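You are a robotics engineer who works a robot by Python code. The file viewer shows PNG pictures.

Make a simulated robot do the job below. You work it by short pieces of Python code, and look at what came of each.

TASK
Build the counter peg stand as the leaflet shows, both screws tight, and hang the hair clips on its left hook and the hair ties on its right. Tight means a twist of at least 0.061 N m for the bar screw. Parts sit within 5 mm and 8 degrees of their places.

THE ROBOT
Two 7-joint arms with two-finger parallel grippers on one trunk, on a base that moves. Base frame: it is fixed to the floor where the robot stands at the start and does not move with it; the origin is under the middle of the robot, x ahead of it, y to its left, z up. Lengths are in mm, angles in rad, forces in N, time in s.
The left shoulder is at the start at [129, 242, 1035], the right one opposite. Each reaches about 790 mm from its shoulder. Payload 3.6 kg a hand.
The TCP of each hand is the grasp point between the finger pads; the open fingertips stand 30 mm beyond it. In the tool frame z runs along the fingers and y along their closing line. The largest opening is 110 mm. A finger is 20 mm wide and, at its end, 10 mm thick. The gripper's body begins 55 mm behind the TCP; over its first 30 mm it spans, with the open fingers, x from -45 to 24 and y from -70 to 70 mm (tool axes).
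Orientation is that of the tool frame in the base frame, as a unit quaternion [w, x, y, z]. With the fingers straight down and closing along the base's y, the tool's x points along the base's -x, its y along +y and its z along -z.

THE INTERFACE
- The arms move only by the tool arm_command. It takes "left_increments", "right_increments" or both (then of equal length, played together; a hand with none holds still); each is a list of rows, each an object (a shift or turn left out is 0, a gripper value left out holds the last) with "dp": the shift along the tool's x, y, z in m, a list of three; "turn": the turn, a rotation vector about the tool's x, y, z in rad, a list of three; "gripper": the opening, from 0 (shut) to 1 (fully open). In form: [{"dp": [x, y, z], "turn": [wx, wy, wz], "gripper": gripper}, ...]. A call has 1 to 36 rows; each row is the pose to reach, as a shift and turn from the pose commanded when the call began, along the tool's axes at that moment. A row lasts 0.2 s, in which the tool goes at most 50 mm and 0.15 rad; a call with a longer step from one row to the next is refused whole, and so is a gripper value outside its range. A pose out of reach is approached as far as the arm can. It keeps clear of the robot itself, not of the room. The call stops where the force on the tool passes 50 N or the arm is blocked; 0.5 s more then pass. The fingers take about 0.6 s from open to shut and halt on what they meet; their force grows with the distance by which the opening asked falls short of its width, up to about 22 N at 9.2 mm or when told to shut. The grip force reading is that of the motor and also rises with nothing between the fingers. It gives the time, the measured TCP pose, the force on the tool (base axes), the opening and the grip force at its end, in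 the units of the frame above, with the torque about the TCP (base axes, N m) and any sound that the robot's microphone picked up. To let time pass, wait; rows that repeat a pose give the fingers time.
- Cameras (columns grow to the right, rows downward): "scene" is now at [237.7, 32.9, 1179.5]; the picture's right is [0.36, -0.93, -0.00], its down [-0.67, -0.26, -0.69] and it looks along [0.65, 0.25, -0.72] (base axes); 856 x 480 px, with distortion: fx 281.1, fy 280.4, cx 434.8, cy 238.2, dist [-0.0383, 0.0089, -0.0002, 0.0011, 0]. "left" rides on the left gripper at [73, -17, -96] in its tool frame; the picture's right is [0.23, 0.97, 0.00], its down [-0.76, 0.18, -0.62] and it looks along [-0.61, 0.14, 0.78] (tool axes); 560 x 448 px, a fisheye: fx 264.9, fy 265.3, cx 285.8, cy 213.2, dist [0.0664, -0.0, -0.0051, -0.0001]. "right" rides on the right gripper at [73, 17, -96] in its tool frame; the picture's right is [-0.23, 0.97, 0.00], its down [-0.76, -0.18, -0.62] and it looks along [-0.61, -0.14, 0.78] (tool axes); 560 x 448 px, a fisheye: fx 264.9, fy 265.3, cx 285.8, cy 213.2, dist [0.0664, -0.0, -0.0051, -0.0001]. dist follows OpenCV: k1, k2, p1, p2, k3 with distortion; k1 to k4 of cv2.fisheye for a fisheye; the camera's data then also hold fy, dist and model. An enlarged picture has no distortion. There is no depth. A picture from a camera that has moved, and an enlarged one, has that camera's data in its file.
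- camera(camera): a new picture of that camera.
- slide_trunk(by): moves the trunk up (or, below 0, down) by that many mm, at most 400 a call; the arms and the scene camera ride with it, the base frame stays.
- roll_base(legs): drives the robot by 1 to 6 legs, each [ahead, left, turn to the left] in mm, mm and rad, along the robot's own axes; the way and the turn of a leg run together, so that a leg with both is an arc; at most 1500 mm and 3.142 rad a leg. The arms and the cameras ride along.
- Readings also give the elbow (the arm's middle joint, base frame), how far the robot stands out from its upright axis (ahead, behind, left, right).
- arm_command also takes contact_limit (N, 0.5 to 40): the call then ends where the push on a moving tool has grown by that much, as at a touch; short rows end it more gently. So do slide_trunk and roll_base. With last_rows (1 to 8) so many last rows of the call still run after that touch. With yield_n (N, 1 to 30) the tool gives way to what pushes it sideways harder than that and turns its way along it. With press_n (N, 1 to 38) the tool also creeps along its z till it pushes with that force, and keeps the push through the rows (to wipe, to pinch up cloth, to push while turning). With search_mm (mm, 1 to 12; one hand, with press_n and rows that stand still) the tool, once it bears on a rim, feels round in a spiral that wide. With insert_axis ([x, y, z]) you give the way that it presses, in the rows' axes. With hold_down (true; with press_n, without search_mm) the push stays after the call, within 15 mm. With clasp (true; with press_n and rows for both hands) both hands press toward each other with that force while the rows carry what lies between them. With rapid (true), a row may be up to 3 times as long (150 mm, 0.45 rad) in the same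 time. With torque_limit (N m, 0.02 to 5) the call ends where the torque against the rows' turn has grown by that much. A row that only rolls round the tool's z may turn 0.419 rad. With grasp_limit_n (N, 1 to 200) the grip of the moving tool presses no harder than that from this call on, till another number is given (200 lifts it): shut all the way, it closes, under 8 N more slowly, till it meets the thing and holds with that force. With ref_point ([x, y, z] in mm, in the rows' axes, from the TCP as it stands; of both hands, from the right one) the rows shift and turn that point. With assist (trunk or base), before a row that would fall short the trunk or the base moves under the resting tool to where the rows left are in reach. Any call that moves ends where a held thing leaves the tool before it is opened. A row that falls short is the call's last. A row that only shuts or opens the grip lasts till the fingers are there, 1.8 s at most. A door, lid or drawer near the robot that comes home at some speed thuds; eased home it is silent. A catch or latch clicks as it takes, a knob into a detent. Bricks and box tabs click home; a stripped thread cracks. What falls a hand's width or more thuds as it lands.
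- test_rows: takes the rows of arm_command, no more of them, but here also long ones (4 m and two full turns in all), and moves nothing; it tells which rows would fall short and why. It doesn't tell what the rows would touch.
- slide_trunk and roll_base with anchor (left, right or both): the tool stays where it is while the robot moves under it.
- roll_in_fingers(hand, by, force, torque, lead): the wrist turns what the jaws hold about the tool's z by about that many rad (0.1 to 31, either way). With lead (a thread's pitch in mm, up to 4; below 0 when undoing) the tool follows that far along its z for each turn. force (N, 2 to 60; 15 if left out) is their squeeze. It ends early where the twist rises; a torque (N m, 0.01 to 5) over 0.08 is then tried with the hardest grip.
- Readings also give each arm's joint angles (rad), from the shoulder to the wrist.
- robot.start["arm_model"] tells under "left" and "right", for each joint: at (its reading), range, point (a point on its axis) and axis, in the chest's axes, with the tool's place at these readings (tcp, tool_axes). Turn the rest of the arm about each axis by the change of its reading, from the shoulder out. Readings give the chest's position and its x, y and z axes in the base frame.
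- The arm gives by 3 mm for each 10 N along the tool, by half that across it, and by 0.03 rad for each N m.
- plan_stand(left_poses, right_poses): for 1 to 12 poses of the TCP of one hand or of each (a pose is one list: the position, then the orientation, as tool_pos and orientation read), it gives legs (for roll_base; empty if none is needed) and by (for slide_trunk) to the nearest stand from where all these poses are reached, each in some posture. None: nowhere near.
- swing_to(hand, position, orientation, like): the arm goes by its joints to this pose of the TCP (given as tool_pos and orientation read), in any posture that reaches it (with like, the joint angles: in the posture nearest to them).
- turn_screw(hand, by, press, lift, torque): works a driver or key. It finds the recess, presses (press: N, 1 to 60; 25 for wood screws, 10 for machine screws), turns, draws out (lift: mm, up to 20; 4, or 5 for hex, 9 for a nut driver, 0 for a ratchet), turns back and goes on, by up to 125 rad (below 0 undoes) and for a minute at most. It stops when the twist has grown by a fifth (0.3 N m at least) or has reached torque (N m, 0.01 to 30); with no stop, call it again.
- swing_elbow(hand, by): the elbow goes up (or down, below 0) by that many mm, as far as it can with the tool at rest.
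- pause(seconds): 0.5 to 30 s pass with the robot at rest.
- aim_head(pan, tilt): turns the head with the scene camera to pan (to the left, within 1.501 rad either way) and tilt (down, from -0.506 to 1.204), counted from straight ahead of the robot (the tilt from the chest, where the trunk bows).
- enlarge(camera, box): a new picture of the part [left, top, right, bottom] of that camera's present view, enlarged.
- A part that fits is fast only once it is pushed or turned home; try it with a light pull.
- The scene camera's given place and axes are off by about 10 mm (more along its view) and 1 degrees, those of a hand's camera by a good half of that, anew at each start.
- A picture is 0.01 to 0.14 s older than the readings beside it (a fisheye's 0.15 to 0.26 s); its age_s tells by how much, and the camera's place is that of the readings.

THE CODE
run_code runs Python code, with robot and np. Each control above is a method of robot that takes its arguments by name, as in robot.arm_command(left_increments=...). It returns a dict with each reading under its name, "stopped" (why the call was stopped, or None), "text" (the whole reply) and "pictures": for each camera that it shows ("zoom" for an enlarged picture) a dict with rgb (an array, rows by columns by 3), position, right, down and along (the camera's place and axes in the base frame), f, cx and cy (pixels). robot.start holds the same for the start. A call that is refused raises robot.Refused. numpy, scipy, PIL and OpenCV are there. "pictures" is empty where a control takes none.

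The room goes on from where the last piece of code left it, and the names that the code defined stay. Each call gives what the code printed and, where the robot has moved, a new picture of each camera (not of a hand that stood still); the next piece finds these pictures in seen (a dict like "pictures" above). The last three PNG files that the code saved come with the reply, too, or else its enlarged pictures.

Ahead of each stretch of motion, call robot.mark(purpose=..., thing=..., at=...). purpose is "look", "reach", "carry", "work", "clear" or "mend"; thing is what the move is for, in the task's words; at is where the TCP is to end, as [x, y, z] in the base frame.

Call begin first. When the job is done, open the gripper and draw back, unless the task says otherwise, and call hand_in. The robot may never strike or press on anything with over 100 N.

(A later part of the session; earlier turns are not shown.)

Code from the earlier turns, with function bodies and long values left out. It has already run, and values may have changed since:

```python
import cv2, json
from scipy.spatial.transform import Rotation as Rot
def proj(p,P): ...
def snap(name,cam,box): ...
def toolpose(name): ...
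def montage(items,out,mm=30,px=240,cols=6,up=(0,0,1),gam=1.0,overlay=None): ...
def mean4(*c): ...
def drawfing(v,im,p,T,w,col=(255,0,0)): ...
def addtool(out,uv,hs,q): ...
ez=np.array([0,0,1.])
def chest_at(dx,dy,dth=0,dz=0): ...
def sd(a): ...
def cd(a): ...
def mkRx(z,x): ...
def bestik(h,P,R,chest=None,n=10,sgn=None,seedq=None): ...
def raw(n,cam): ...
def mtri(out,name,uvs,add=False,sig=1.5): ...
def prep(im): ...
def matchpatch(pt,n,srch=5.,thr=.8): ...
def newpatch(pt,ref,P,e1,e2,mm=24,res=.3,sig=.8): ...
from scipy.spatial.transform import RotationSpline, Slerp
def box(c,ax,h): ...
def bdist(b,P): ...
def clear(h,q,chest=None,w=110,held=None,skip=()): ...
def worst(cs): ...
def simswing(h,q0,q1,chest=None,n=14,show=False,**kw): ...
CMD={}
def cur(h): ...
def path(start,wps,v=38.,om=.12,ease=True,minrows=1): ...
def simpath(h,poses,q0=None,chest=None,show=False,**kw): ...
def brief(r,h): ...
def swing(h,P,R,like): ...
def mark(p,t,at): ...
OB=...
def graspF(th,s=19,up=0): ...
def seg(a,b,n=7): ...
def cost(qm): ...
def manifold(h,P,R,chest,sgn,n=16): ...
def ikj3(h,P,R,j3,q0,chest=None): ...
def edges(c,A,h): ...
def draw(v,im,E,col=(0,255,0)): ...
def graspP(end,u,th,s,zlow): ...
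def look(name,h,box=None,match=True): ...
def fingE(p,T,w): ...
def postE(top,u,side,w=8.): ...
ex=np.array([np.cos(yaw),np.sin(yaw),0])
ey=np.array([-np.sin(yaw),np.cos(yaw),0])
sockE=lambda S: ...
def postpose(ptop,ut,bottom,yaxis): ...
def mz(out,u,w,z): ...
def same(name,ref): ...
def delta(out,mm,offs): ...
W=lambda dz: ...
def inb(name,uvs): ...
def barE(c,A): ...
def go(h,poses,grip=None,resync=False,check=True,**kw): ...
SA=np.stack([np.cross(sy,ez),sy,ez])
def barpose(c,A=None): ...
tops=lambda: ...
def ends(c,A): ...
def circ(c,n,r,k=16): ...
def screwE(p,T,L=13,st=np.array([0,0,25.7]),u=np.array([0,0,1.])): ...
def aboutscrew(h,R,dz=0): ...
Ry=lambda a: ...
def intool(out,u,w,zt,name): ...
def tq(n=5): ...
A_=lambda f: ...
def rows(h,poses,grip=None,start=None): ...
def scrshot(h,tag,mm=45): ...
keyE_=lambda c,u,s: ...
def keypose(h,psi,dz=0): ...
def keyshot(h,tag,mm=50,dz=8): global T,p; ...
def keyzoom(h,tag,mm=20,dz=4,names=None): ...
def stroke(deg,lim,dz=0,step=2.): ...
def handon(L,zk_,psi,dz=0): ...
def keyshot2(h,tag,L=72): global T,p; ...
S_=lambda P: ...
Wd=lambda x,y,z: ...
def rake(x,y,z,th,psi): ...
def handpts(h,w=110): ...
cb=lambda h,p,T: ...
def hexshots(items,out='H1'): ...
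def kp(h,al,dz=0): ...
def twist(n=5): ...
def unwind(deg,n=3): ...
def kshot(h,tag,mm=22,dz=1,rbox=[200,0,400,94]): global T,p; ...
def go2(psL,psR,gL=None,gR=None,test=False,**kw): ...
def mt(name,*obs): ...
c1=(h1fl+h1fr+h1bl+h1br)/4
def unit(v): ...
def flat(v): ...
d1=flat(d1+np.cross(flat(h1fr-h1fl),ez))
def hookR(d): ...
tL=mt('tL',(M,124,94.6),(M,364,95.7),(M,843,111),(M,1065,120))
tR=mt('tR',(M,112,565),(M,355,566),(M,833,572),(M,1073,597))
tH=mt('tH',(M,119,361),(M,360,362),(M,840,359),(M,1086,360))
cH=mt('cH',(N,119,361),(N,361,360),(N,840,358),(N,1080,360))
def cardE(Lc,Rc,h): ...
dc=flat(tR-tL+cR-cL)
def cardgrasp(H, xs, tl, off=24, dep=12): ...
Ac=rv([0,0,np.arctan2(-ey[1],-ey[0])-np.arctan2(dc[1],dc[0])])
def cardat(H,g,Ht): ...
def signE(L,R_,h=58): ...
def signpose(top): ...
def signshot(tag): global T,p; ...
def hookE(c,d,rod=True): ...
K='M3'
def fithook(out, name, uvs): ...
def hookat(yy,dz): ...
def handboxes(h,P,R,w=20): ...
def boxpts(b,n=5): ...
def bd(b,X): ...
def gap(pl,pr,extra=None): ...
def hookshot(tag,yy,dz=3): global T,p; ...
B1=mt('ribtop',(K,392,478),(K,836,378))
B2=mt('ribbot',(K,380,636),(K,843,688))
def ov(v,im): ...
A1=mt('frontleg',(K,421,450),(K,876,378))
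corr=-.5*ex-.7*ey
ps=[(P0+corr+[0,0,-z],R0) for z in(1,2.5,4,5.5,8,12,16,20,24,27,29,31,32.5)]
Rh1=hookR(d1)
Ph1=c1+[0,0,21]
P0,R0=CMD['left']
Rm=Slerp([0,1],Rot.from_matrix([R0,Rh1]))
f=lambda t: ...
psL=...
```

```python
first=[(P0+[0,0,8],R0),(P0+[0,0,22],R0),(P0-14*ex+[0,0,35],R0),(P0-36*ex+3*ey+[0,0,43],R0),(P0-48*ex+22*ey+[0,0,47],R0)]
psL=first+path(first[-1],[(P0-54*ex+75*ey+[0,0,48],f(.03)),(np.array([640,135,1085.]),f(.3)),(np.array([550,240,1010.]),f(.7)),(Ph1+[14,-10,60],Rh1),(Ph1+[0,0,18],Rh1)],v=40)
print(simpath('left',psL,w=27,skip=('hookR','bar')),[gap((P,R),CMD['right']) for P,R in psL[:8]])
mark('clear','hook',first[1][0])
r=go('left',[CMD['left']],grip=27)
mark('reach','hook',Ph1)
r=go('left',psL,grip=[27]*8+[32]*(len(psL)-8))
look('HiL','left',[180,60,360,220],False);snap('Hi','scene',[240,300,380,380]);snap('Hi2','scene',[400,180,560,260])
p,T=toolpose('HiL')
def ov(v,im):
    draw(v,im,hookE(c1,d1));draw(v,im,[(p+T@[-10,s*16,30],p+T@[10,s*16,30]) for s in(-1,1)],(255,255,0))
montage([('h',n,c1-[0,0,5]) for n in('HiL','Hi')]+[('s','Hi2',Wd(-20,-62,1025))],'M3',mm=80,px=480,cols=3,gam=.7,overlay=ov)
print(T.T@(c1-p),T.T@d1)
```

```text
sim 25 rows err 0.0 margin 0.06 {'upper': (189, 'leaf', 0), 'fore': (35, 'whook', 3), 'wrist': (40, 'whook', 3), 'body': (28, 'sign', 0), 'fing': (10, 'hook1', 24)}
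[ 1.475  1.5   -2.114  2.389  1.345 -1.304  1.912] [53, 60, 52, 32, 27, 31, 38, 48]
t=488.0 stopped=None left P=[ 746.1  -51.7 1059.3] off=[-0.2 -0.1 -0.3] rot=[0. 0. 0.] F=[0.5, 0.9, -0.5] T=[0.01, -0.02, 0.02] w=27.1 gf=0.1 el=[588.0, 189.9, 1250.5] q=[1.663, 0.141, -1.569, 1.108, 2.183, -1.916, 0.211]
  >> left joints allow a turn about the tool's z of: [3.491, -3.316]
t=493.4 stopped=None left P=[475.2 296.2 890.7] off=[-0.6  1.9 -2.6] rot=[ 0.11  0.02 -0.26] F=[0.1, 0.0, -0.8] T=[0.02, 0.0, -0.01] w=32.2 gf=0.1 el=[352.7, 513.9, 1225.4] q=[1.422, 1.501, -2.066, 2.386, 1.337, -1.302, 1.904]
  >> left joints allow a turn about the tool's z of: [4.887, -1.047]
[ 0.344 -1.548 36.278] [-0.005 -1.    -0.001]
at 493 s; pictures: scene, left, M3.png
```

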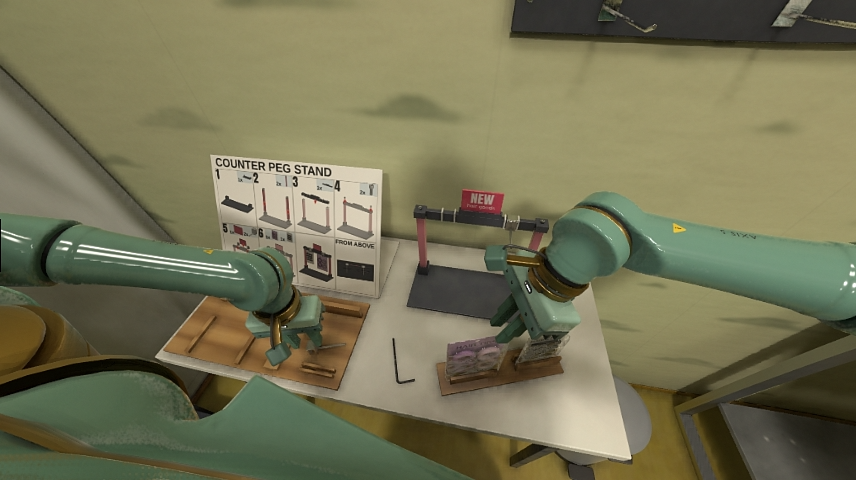

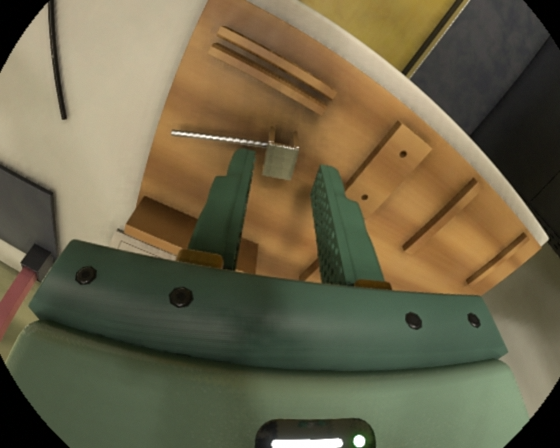

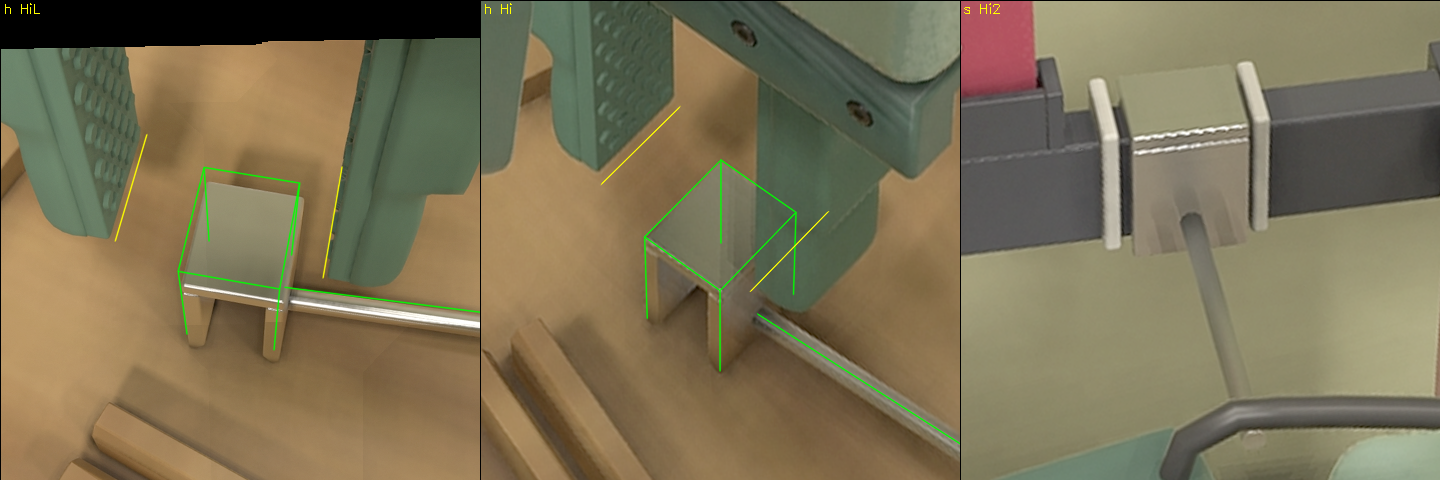

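```python
xh=fithook('M3','HiL',[(184,285),(288,301),(208,182),(304,198),(196,346),(271,360)])
q_=np.mean([intool('M3',u,w,38.3,'HiL') for u,w in[(184,285),(288,301),(208,182),(304,198)]],0);print(q_)
CMD['left']=toolpose('HiL');P0,R0=CMD['left']
Pg=P0+R0@[q_[0],q_[1],38.3-21]
r=go('left',path((P0,R0),[(Pg+[0,0,11],Rh1),(Pg,Rh1)],v=6,minrows=4))
r=go('left',[CMD['left']],grip=0)
look('HjL','left',[160,80,360,220],False);snap('Hj','scene',[240,300,380,380])
p,T=toolpose('HjL')
montage([('h',n,c1-[0,0,10]) for n in('HjL','Hj')],'M3',mm=60,px=600,cols=2,gam=.7)
print(T.T@(c1-p))
```

```text
in hand [ 1.57 -2.74 38.44] 0.14 [-0.2 -0.4 -3.7  1.8  1.7 -1.1  0.4 -1.1  2.4  0.6 -0.2  0.1  0.5]
[ 1.696 -2.81  38.325]
t=495.0 stopped=None left P=[475.5 293.5 874. ] off=[0.5 1.  0.8] rot=[-0.09 -0.13  0.18] F=[-0.1, 0.0, 0.1] T=[0.01, -0.01, 0.0] w=32.2 gf=0.0 el=[362.7, 509.9, 1218.5] q=[1.379, 1.454, -2.082, 2.346, 1.272, -1.25, 1.936]
  >> left joints allow a turn about the tool's z of: [4.887, -1.047]
t=495.6 stopped=None left P=[475.  293.4 874.4] off=[0.  0.9 1.2] rot=[-0.09 -0.13  0.18] F=[-0.3, 0.2, -0.1] T=[0.0, -0.02, -0.03] w=16.5 gf=22.4 el=[363.7, 507.6, 1220.1] q=[1.379, 1.456, -2.082, 2.347, 1.272, -1.251, 1.936]
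  >> left joints allow a turn about the tool's z of: [4.887, -1.047]
[-0.929  0.544 20.28 ]
at 496 s; pictures: scene, left, M3.png
```

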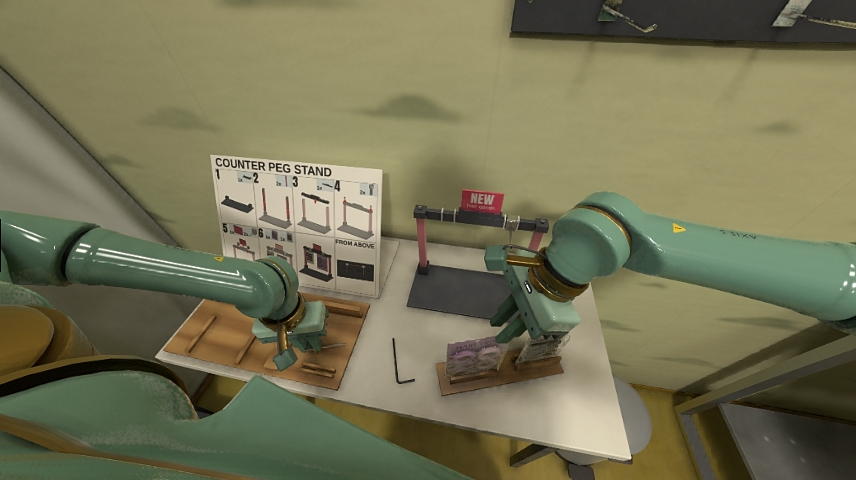

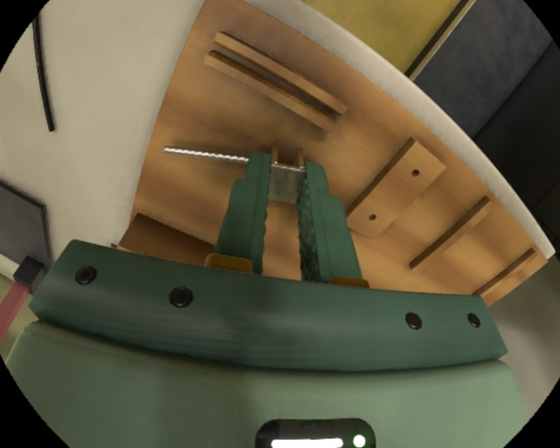

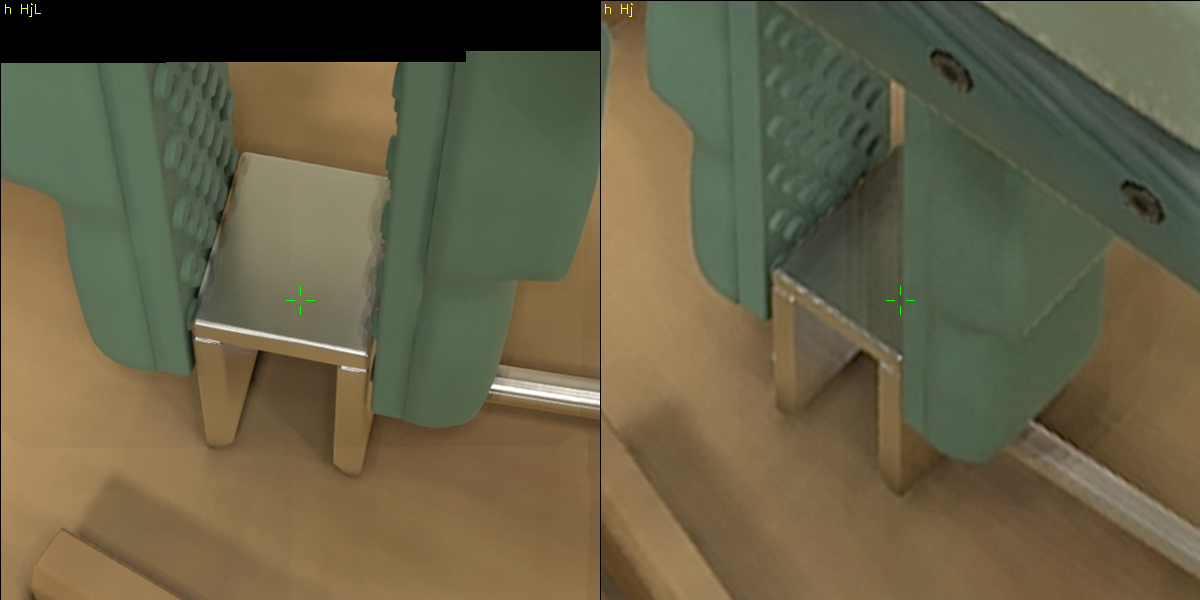

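```python
xh=fithook('M3','HjL',[(195,321),(369,353),(244,152),(394,179),(220,448),(349,475)])
hkt=np.array([xh[0],0,(xh[2]+21)/2]);print(hkt)
Pt,Rt=hookat(62.1,8);Pt=Pt+1.5*ex
CMD['left']=toolpose('HjL');P0,R0=CMD['left'];Rm=Slerp([0,1],Rot.from_matrix([R0,Rt]));f=lambda t:Rm(t).as_matrix()
psL=[(P0+[0,0,8],R0)]
psL+=path(psL[0],[(P0+[6,-3,40],f(.03)),(np.array([545,235,1010.]),f(.4)),(np.array([640,140,1095.]),f(.8)),(Pt-35*ex+12*ey+[0,0,16],Rt),(Pt-8*ex+2*ey+[0,0,8],Rt),(Pt,Rt)],v=40)
print(len(psL));print(simpath('left',psL,w=16,skip=('hook1',)));print([S_(P+R@(hkt+[0,0,26.5])).round(0).tolist() for P,R in psL])
print(min(gap((P,R),CMD['right']) for P,R in psL))
mark('carry','hook',Pt)
r=go('left',psL)
hookshot('Hk',62.1)
```

```text
in hand [-1.35  0.44 21.41] 0.68 [-2.2 -0.4 -2.9  1.1 -0.5  0.6 10.8  2.5  0.1 -1.2 -5.3 -3.1  2.4]
[-1.346  0.    21.205]
21
sim 21 rows err 0.0 margin 0.06 {'upper': (199, 'wall', 20), 'fore': (61, 'wall', 20), 'wrist': (66, 'wall', 20), 'body': (46, 'wall', 20), 'fing': (16, 'sign', 20)}
[ 1.711  0.535 -1.544  1.474  2.26  -1.988  0.22 ]
[[-241.0, 302.0, 835.0], [-239.0, 300.0, 848.0], [-234.0, 297.0, 872.0], [-226.0, 290.0, 893.0], [-216.0, 281.0, 910.0], [-207.0, 271.0, 924.0], [-197.0, 260.0, 937.0], [-186.0, 249.0, 950.0], [-175.0, 237.0, 963.0], [-164.0, 224.0, 978.0], [-152.0, 210.0, 993.0], [-139.0, 195.0, 1008.0], [-126.0, 179.0, 1022.0], [-112.0, 162.0, 1034.0], [-98.0, 146.0, 1043.0], [-84.0, 129.0, 1049.0], [-70.0, 110.0, 1054.0], [-54.0, 90.0, 1057.0], [-33.0, 74.0, 1059.0], [-8.0, 64.0, 1051.0], [2.0, 62.0, 1043.0]]
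76
t=500.3 stopped=None left P=[ 735.7   75.1 1092.1] off=[-0.1  1.   1.7] rot=[ 0.08 -0.08 -0.22] F=[-0.6, 1.1, -0.8] T=[0.01, -0.02, -0.01] w=16.5 gf=21.9 el=[570.1, 310.9, 1272.2] q=[1.74, 0.534, -1.587, 1.475, 2.265, -1.95, 0.195]
  >> left joints allow a turn about the tool's z of: [3.665, -3.316]
[   1.    61.8 1070.2]
at 500 s; pictures: scene, left, M3.png
```

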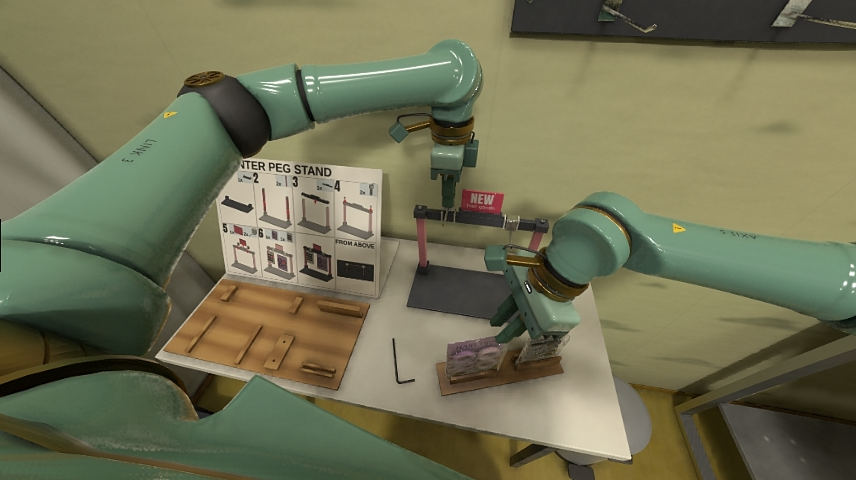

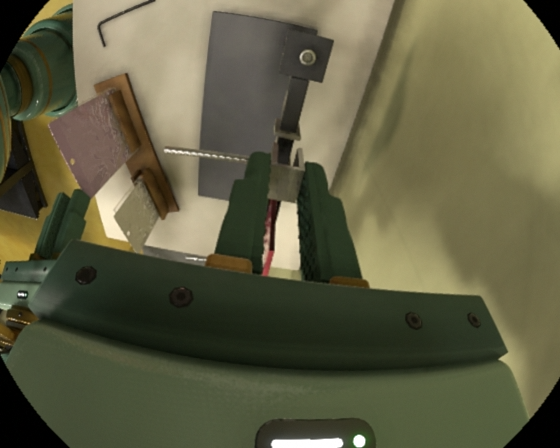

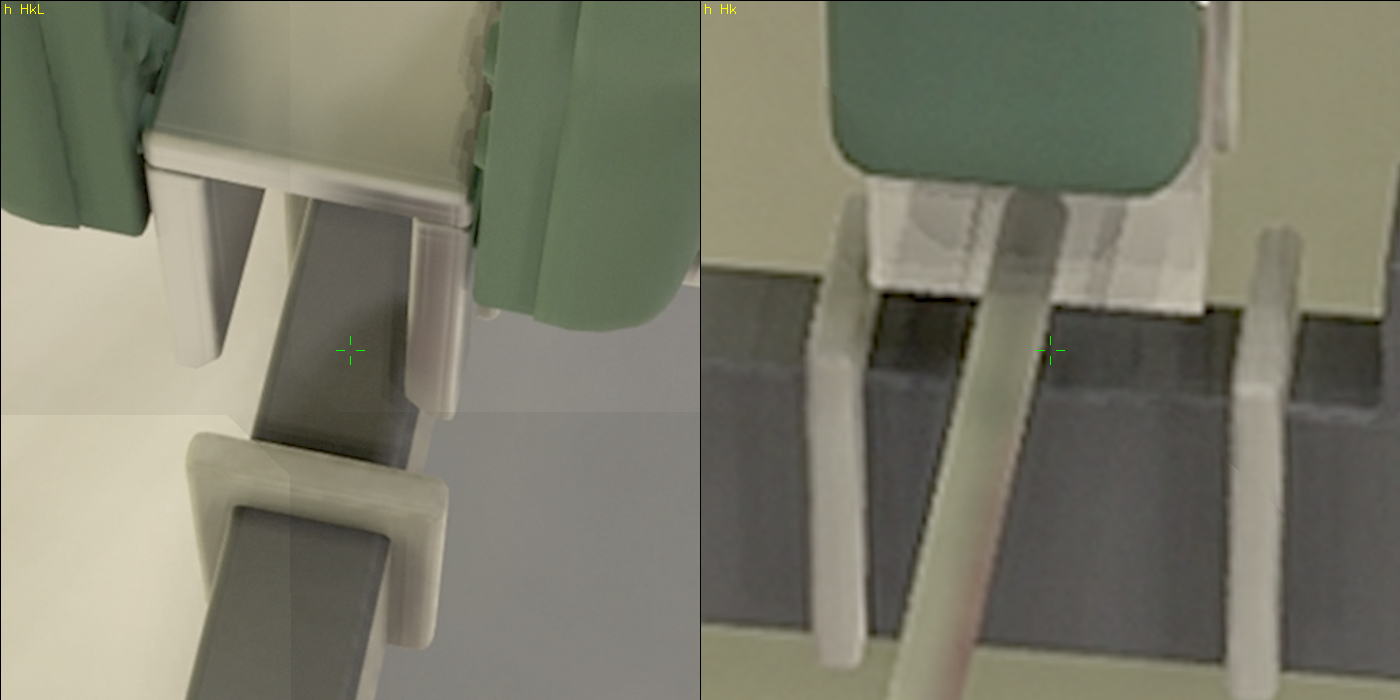

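```python
A1=mt('frontleg',(K,435,414),(K,876,280))
B1=mt('ribtop',(K,439,495),(K,836,358));B2=mt('ribbot',(K,420,640),(K,843,660))
for X in(A1,B1,B2): print(S_(X))
e=SA@(A1-B1);print('leg centre minus rib front',e)
# hand-camera cross-check at the measured heights
for nm,(u,w),z in(('backleg',(200,364),A1[2]),('frontleg',(435,414),A1[2]),('ribback',(190,447),B1[2]),('ribfront',(447,497),B1[2])): print(nm,S_(mz(K,u,w,z)))
```

```text
frontleg [ 727.7   82.3 1043.9] [0.1 0.1]
ribtop [ 726.6   84.7 1038.2] [0. 0.]
ribbot [ 727.1   85.1 1012.8] [0.4 0.4]
[  -6.    72.2 1043.9]
[  -6.9   74.7 1038.2]
[  -6.4   75.  1012.8]
leg centre minus rib front [ 0.922 -2.474  5.7  ]
backleg [   8.2   71.9 1043.9]
frontleg [  -5.9   72.1 1043.9]
ribback [   8.4   74.8 1038.2]
ribfront [  -7.4   74.8 1038.2]
at 500 s; pictures: none, as the robot has not moved
```

```python
P0,R0=CMD['left'];corr=-.6*ex-.25*ey
ps=[(P0+corr+[0,0,-z],R0) for z in(2,4.5,6.5,8,9.5,11,14,18,22,26,30,33,35,36.5,38)]
r=go('left',ps,contact_limit=4)
hookshot('Hl',62.1,-3)
```

```text
t=503.6 stopped=stopped in row 14 (left hand): the force on the tool changed by as much as was asked; the commanded pose now lies on the row's line, as far along as the tool got left P=[ 736.3   72.8 1057.4] off=[ 1.1 -1.   5. ] rot=[ 0.08 -0.08 -0.22] F=[-0.9, 0.1, -0.5] T=[-0.02, 0.03, -0.04] w=16.5 gf=21.7 el=[571.6, 309.6, 1252.0] q=[1.672, 0.532, -1.587, 1.477, 2.182, -1.892, 0.171]
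  >> left joints allow a turn about the tool's z of: [3.665, -3.316] | stopped in row 14 (left hand): the force on the tool changed by as much as was asked; the commanded pose now lies on the row's line, as far along as the tool got
[   1.1   60.2 1036.7]
at 504 s; pictures: scene, left, M3.png
```

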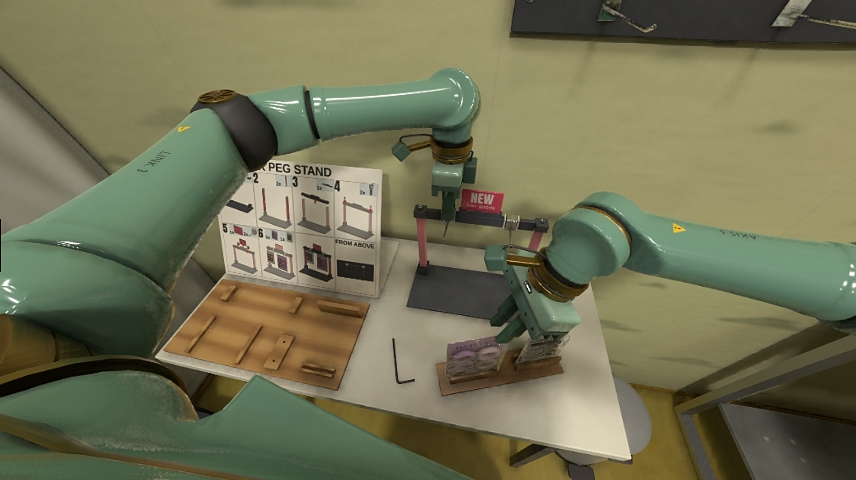

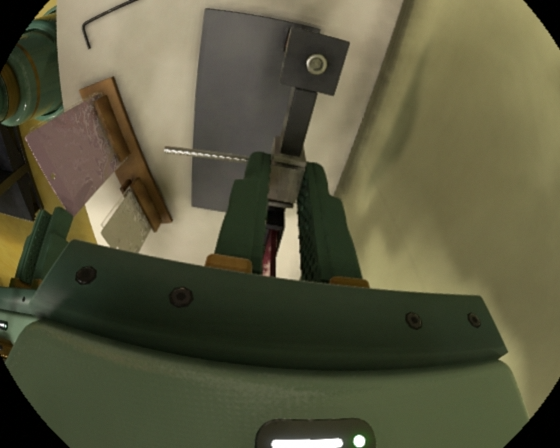

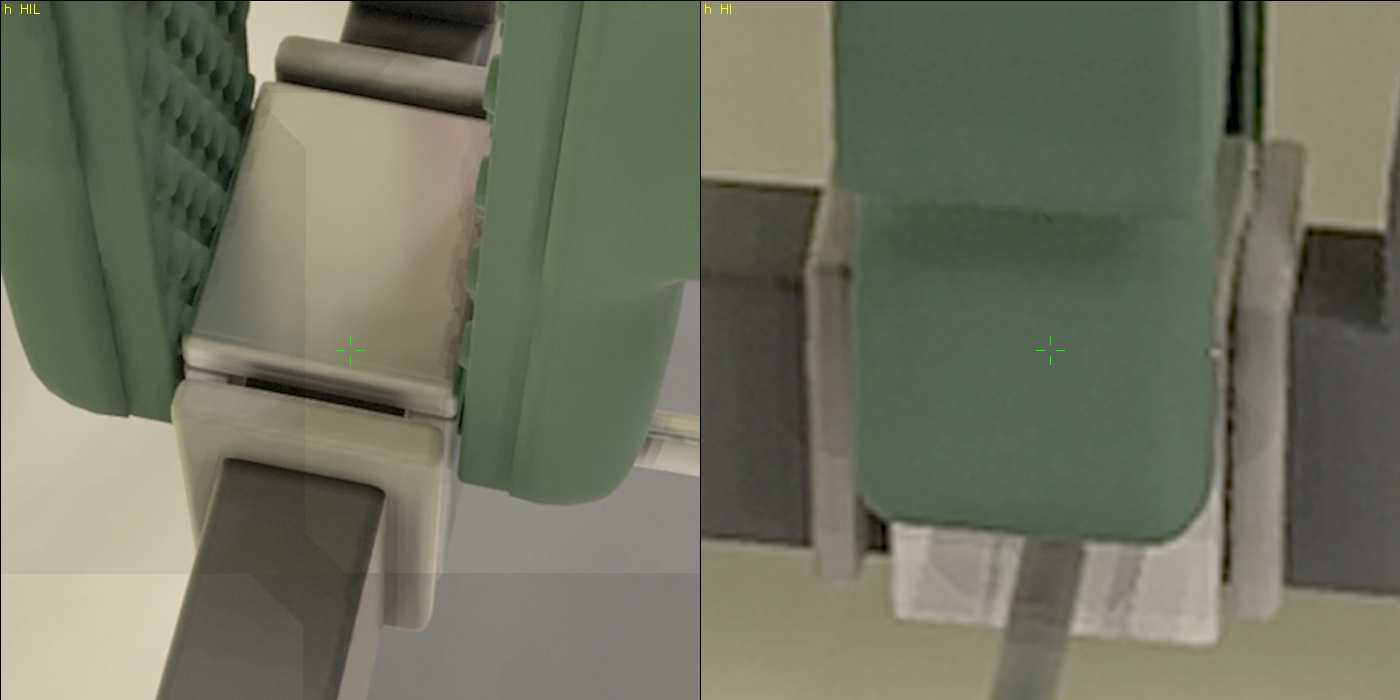

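```python
look('TbR','right',[220,30,360,260],False);snap('Tb','scene',[430,300,580,400]);look('TbL','left',[10,90,160,290],False)
pr,Tr=toolpose('TbR')
def ov(v,im):
    draw(v,im,cardE(tL,tR,142));draw(v,im,[(pr+Tr@[-10,s*8.8,30],pr+Tr@[10,s*8.8,30]) for s in(-1,1)],(255,255,0))
montage([('t',n,tH+10*dc) for n in('TbR','Tb','TbL')],'M3',mm=100,px=480,cols=3,gam=.7,overlay=ov)
print(Tr.T@(tH-pr),Tr.T@dc)
gC=cardgrasp(cH,-1,25,off=22,dep=10.5)
Rw=Ac@gC[1];Pw=Wd(-135,115,1125)
P0,R0=CMD['left'];Rm=Slerp([0,1],Rot.from_matrix([R0,Rw]));f=lambda t:Rm(t).as_matrix()
first=[(P0+[0,0,8],R0),(P0+[0,0,22],R0)]
psL=first+path(first[-1],[(P0-25*ex+6*ey+[0,0,42],f(.08)),(Pw,Rw)],v=30)
print(len(psL),simpath('left',psL,w=27,skip=('bar',)),[gap((P,R),CMD['right']) for P,R in psL])
```

```text
[21.712 -1.133 60.572] [-0.93  -0.007 -0.369]
sim 10 rows err 0.0 margin 0.3 {'upper': (194, 'leaf', 0), 'fore': (61, 'wall', 0), 'wrist': (54, 'sign', 0), 'body': (26, 'sign', 0), 'fing': (12, 'chan', 0)}
10 [ 1.637  1.103 -1.368  2.216  2.233 -1.545  0.19 ] [97, 99, 98, 96, 81, 72, 75, 87, 84, 85]
at 504 s; pictures: M3.png
```

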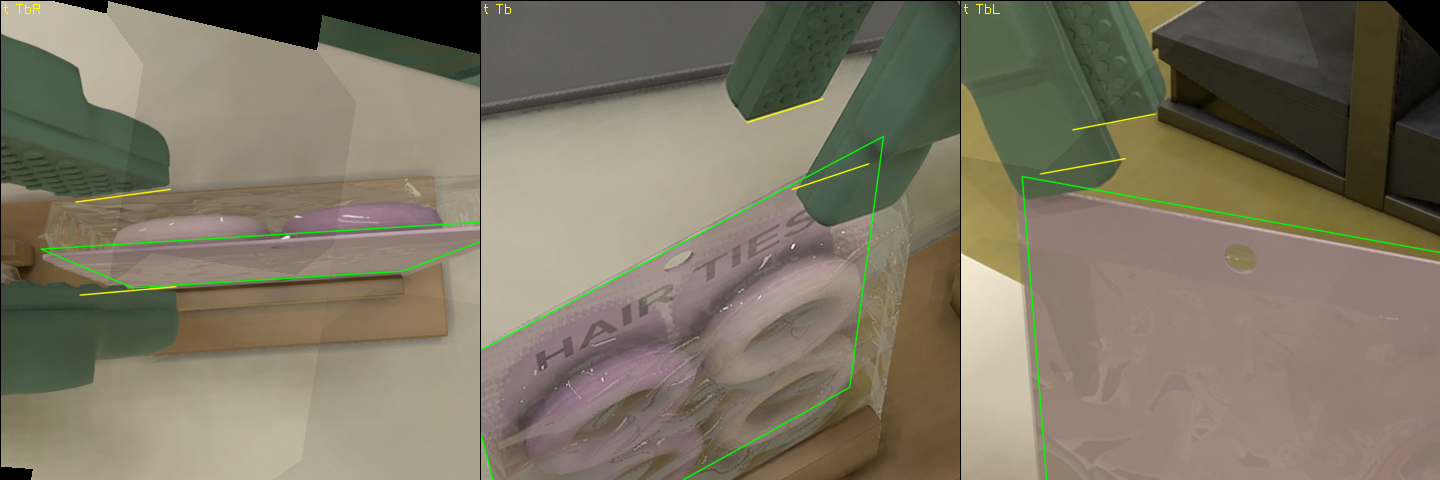

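```python
mark('clear','hook',first[1][0])
r=go('left',[CMD['left']],grip=27)
gT=cardgrasp(tH,-1,-22,off=22,dep=10.3)
CMD['right']=toolpose('TbR');P0r,R0r=CMD['right']
Pg=gT[0]+R0r[:,1]*((P0r-gT[0])@R0r[:,1]-.2)
psR=path((P0r,R0r),[(Pg,gT[1])],v=6,minrows=6)
mark('reach','hair ties',Pg)
r=go2(psL,[(P0r,R0r)]*4+psR,[27]*3+[16]*(len(psL)-3),14)
r=go('right',[CMD['right']],grip=0)
look('TcR','right',[220,30,360,260],False);snap('Tc','scene',[430,300,580,400]);look('TcL','left',[130,20,400,260],False);snap('Tc2','scene',[400,180,560,260])
pr,Tr=toolpose('TcR')
def ov(v,im): draw(v,im,cardE(tL,tR,142))
montage([('t',n,tH+5*dc) for n in('TcR','Tc','TcL')],'M3',mm=70,px=480,cols=3,gam=.7,overlay=ov)
print(Tr.T@(tH-pr),Tr.T@dc)
montage([('R',n,Wd(-64,-62,1022)) for n in('Tc2','TcL')]+[('L',n,Wd(-65,61,1022)) for n in('Tc2','TcL')],'M4',mm=30,px=360,cols=4,gam=.6)
```

```text
t=504.2 stopped=None left P=[ 735.2   73.  1058.5] off=[-1.1  0.2  1.1] rot=[0. 0. 0.] F=[-0.1, -0.7, 0.8] T=[0.0, -0.01, -0.02] w=27.0 gf=0.1 el=[569.3, 311.9, 1251.6] q=[1.67, 0.536, -1.588, 1.482, 2.182, -1.89, 0.173]
  >> left joints allow a turn about the tool's z of: [3.665, -3.316]
t=506.9 stopped=None left P=[ 593.9  115.4 1126.2] off=[-2.  -0.2  1.2] rot=[-0.42 -0.08  0.31] F=[-0.2, 0.4, 0.0] T=[0.0, 0.03, -0.03] w=16.0 gf=0.0 el=[470.6, 453.7, 1253.6] q=[1.627, 1.105, -1.354, 2.222, 2.232, -1.546, 0.197]
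  >> left joints allow a turn about the tool's z of: [4.014, -2.967] | right joints allow a turn about the tool's z of: [4.538, -2.094]
t=506.9 stopped=None right P=[531.7 -56.6 988. ] off=[-0.9 -1.   1. ] rot=[-0.01  0.06 -0.05] F=[0.3, 0.0, -0.7] T=[-0.01, -0.01, 0.01] w=13.5 gf=0.1 el=[494.8, -401.1, 1197.1] q=[1.499, 0.414, -1.676, 1.951, -1.944, 1.351, -0.984]
  >> left joints allow a turn about the tool's z of: [4.014, -2.967] | right joints allow a turn about the tool's z of: [4.538, -2.094]
t=507.5 stopped=None right P=[531.7 -56.7 988.3] off=[-0.9 -1.1  1.3] rot=[-0.01  0.06 -0.05] F=[-0.1, -0.8, -0.1] T=[-0.04, -0.01, -0.01] w=0.0 gf=21.8 el=[492.8, -403.0, 1200.0] q=[1.499, 0.415, -1.674, 1.953, -1.944, 1.351, -0.984]
  >> right joints allow a turn about the tool's z of: [4.538, -2.094]
[21.595 -0.826 37.318] [-0.927  0.001 -0.375]
at 507 s; pictures: scene, right, left, M3.png, M4.png
```

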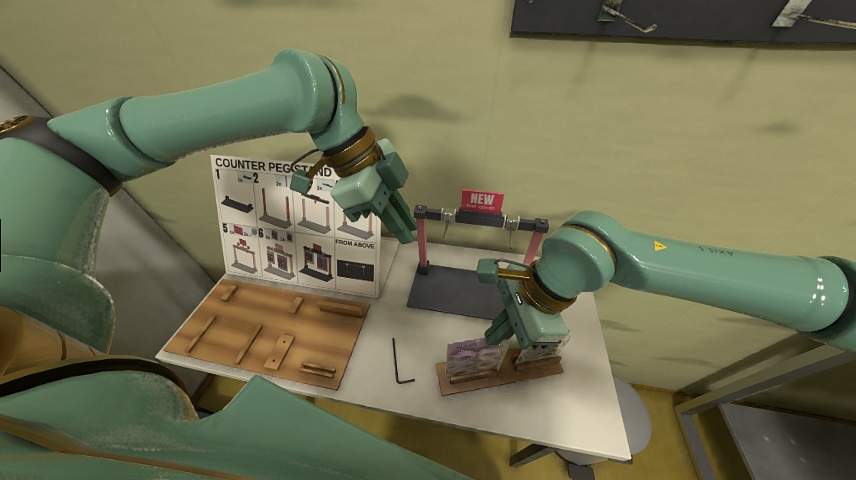

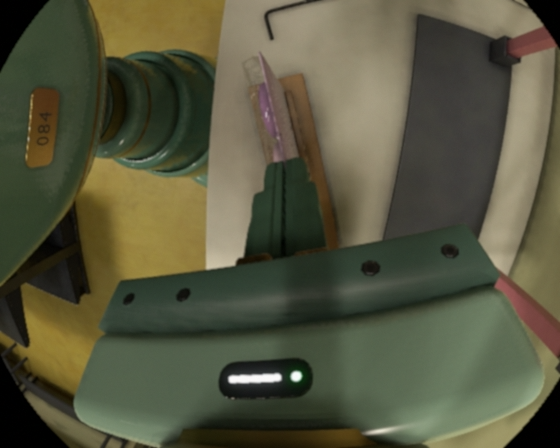

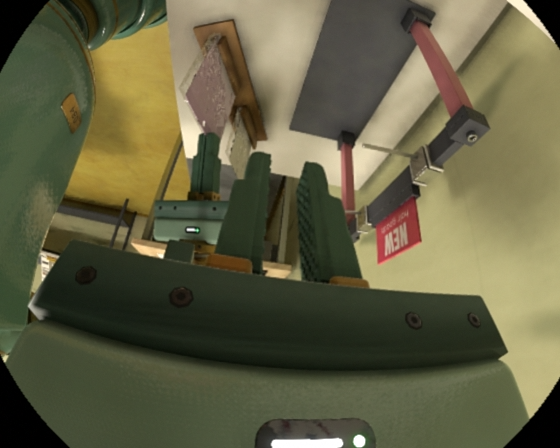

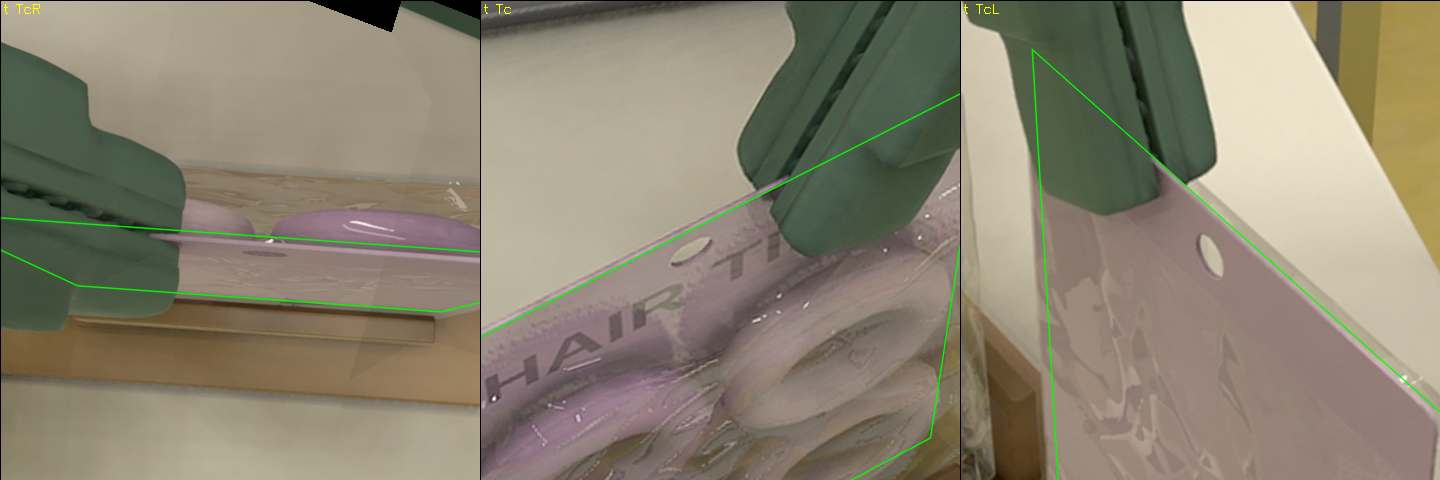

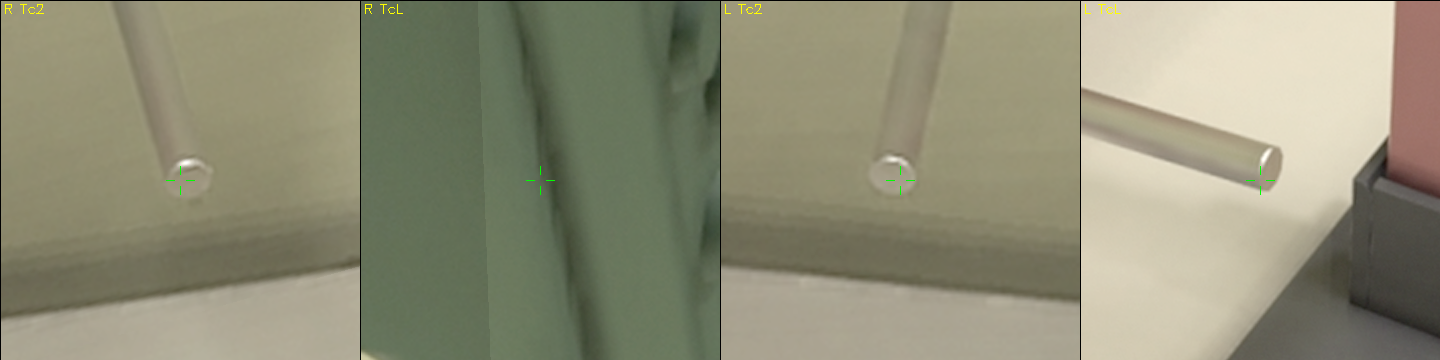

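```python
Hh=mt('hole',(K,265,253),(K,691,251),(K,1211,255));hot=Tr.T@(Hh-pr);print(hot)
tipL=mt('tipL',('M4',893,175),('M4',1271,169));tipR=mz('M4',189,177,tipL[2]);print(S_(tipL),S_(tipR))
hot=np.array([hot[0],0,hot[2]])
Rt=Ac@gT[1];Pt=tipR-6*ex+[0,0,.6]-Rt@hot
CMD['right']=toolpose('TcR');P0,R0=CMD['right'];Rm=Slerp([0,1],Rot.from_matrix([R0,Rt]));f=lambda t:Rm(t).as_matrix()
first=[(P0+[0,0,z],R0) for z in(5,14,25)]
psR=first+path(first[-1],[(P0+[14,0,48],f(.1)),(P0+[65,-8,66],f(.7)),(Pt-28*ex+[0,0,2],Rt),(Pt,Rt)],v=22)
print(len(psR),simpath('right',psR,w=1,skip=('ties','hookR')),[gap(CMD['left'],x) for x in psR])
print([S_(P+R@hot).round(0).tolist() for P,R in psR])
mark('carry','hair ties',Pt)
r=go('right',psR)
def cardshot(tag,h,tip,mm=26):
    global pr,Tr
    look(tag+'H',h,[240,80,334,174],False);snap(tag,'scene',[420,190,560,270]);pr,Tr=toolpose(tag+'H');hole=pr+Tr@hot
    def ov(v,im):
        for P,col in((hole,(0,255,0)),(tip,(255,255,0))):
            u,w=proj(v,P)[0];cv2.drawMarker(im,(int(round(u)),int(round(w))),col,cv2.MARKER_CROSS,10,1)
    montage([('c',n,tip-2*ex) for n in(tag+'H',tag)],'M3',mm=mm,px=650,cols=2,gam=.65,overlay=ov)
    print('hole-tip',SA@(hole-tip))
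cardshot('Td','right',tipR)
```

```text
hole [519.3 -26.2 961.4] [0.7 0.6 0.4]
[20.65   0.165 37.044]
tipL [ 668.4   67.1 1024. ] [0.1 0.1]
[ -66.3   61.4 1024. ] [ -65.7  -62.4 1024. ]
sim 13 rows err 0.0 margin 0.54 {'upper': (260, 'whook', 12), 'fore': (65, 'whook', 11), 'wrist': (70, 'whook', 11), 'body': (54, 'endR', 12), 'fing': (45, 'endR', 12)}
13 [ 1.617  0.372 -1.575  1.507 -1.804  1.47  -1.096] [75, 76, 78, 80, 84, 91, 94, 101, 114, 128, 134, 135, 134]
[[-222.0, -21.0, 966.0], [-222.0, -21.0, 975.0], [-222.0, -21.0, 986.0], [-219.0, -21.0, 993.0], [-210.0, -21.0, 1006.0], [-192.0, -23.0, 1018.0], [-171.0, -27.0, 1025.0], [-149.0, -32.0, 1027.0], [-131.0, -44.0, 1027.0], [-114.0, -57.0, 1027.0], [-94.0, -63.0, 1026.0], [-79.0, -63.0, 1025.0], [-72.0, -62.0, 1025.0]]
t=510.5 stopped=None right P=[ 673.9  -88.2 1051.6] off=[-0.6  1.5  0.4] rot=[-0.14  0.02 -0.14] F=[-0.4, -0.2, 0.0] T=[-0.07, -0.03, 0.01] w=0.0 gf=22.0 el=[506.0, -388.0, 1238.0] q=[1.62, 0.368, -1.58, 1.503, -1.798, 1.468, -1.098]
  >> right joints allow a turn about the tool's z of: [4.538, -1.92]
hole-tip [-6.01   0.91   0.843]
at 510 s; pictures: scene, right, M3.png
```

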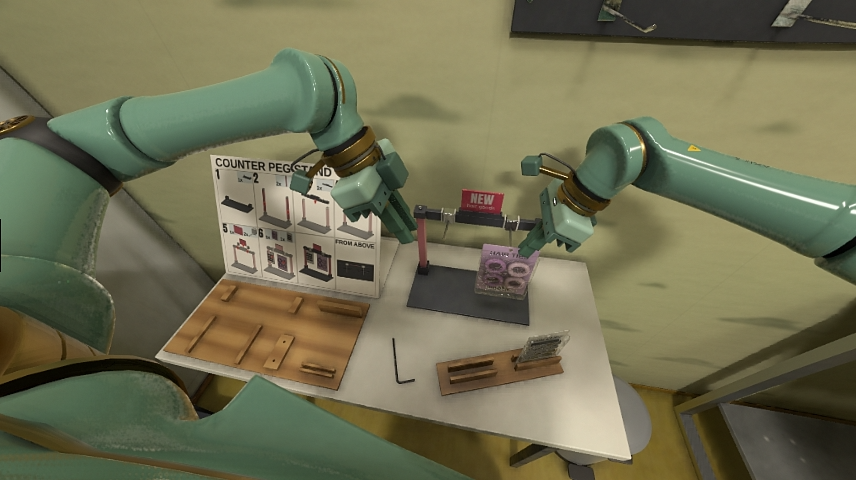

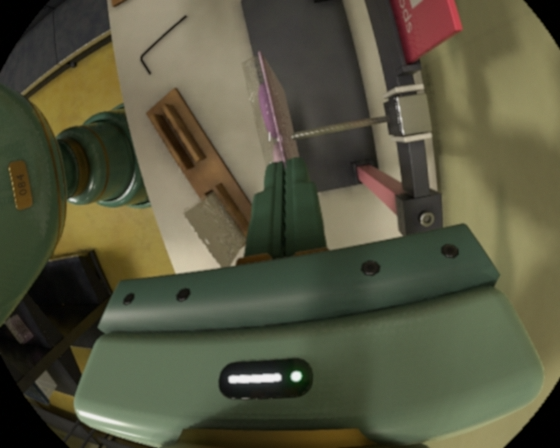

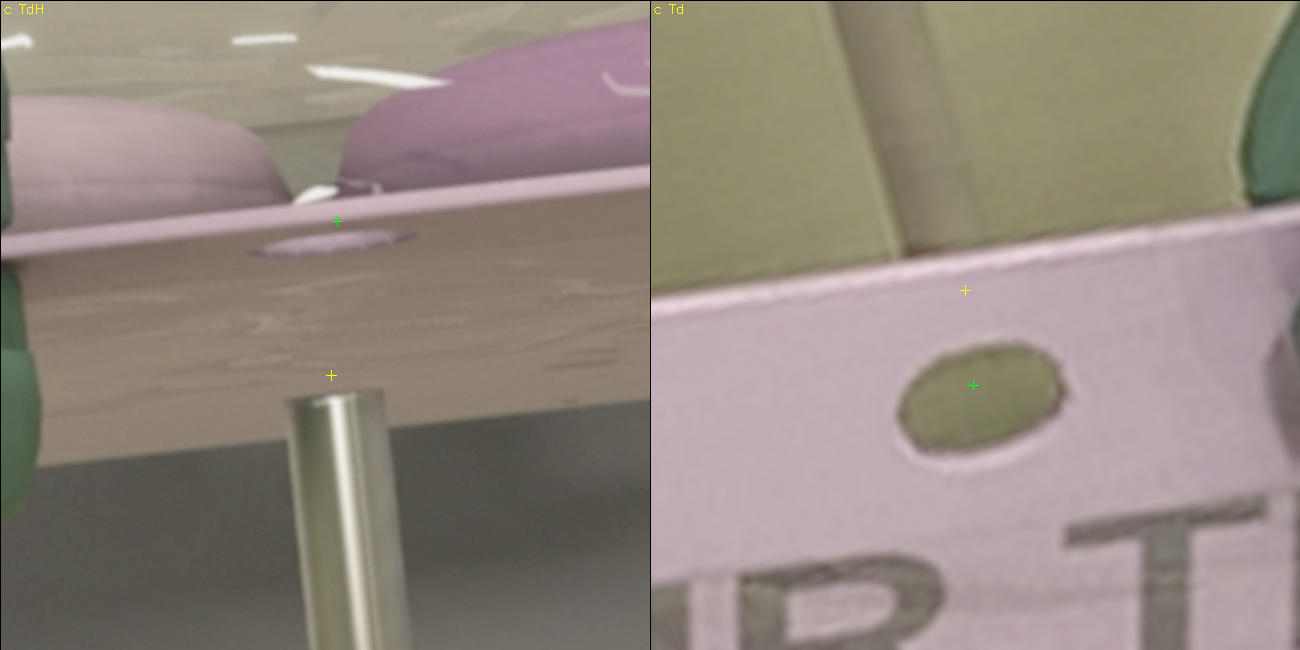

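```python
d=delta('M3',26,[(0,3,158),(1,-27,-107)]);print(SA@d)
montage([('a',n,Wd(-7,-62,1020)) for n in('Tc2','Td')],'M4',mm=36,px=500,cols=2,gam=.65)
montage([('a','TdH',Wd(-35,-62,1020))],'M5',mm=90,px=800,cols=1,gam=.65)
```

```text
delta [ 6.34  0.08 -0.36] res [ 0.19  0.02  0.2  -0.  ]
[ 6.325 -0.381 -0.362]
at 510 s; pictures: M4.png, M5.png
```

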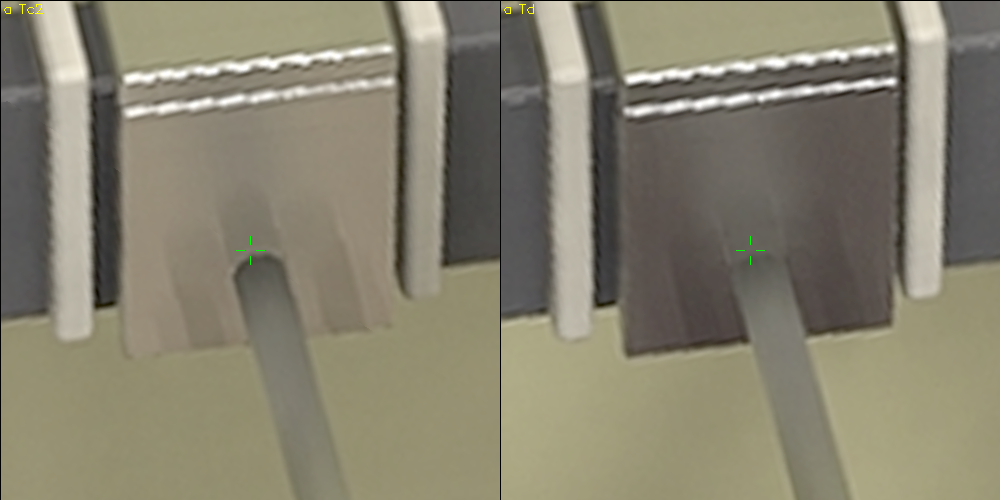

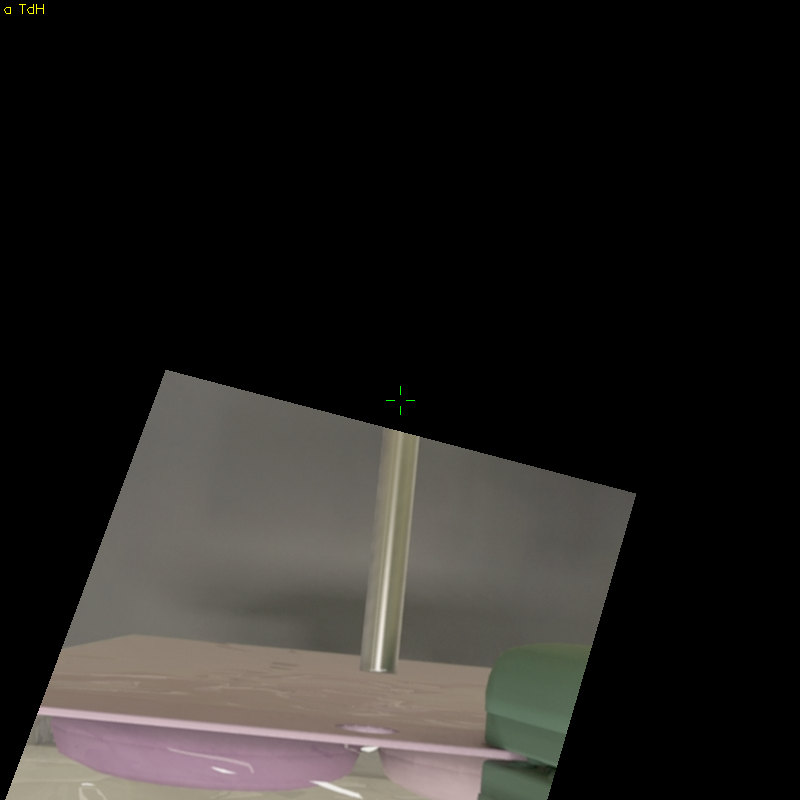

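```python
P0,R0=CMD['right'];dd=SA@d
rod=ex-.119*ez
base=P0+d
ps=[(P0+.35*dd[0]*ex+dd[1]*ey+(dd[2]+.2)*ez,R0),(base-1.5*ex,R0)]+[(base+s*rod,R0) for s in(1,3.5,7,11,15.5,20,24.5,29,33,35.8)]
mark('work','hair ties',ps[-1][0])
r=go('right',ps,contact_limit=2.5)
look('TeH','right',[220,40,440,220],False);snap('Te','scene',[420,190,560,310]);look('TeL','left',[300,130,400,260],False)
pr,Tr=toolpose('TeH');print(S_(pr+Tr@hot))
montage([('c',n,Wd(-35,-62,1020)) for n in('TeH','Te','TeL')],'M3',mm=90,px=480,cols=3,gam=.65)
```

```text
t=513.8 stopped=None right P=[ 716.5  -86.2 1046.4] off=[-0.   0.7 -0.2] rot=[-0.14  0.02 -0.14] F=[-0.5, -0.2, 0.4] T=[-0.04, -0.03, -0.02] w=0.0 gf=21.9 el=[516.1, -361.6, 1234.7] q=[1.62, 0.269, -1.59, 1.264, -1.759, 1.494, -1.253]
  >> right joints allow a turn about the tool's z of: [4.363, -1.745]
[ -29.4  -61.7 1019.4]
at 514 s; pictures: scene, right, M3.png
```

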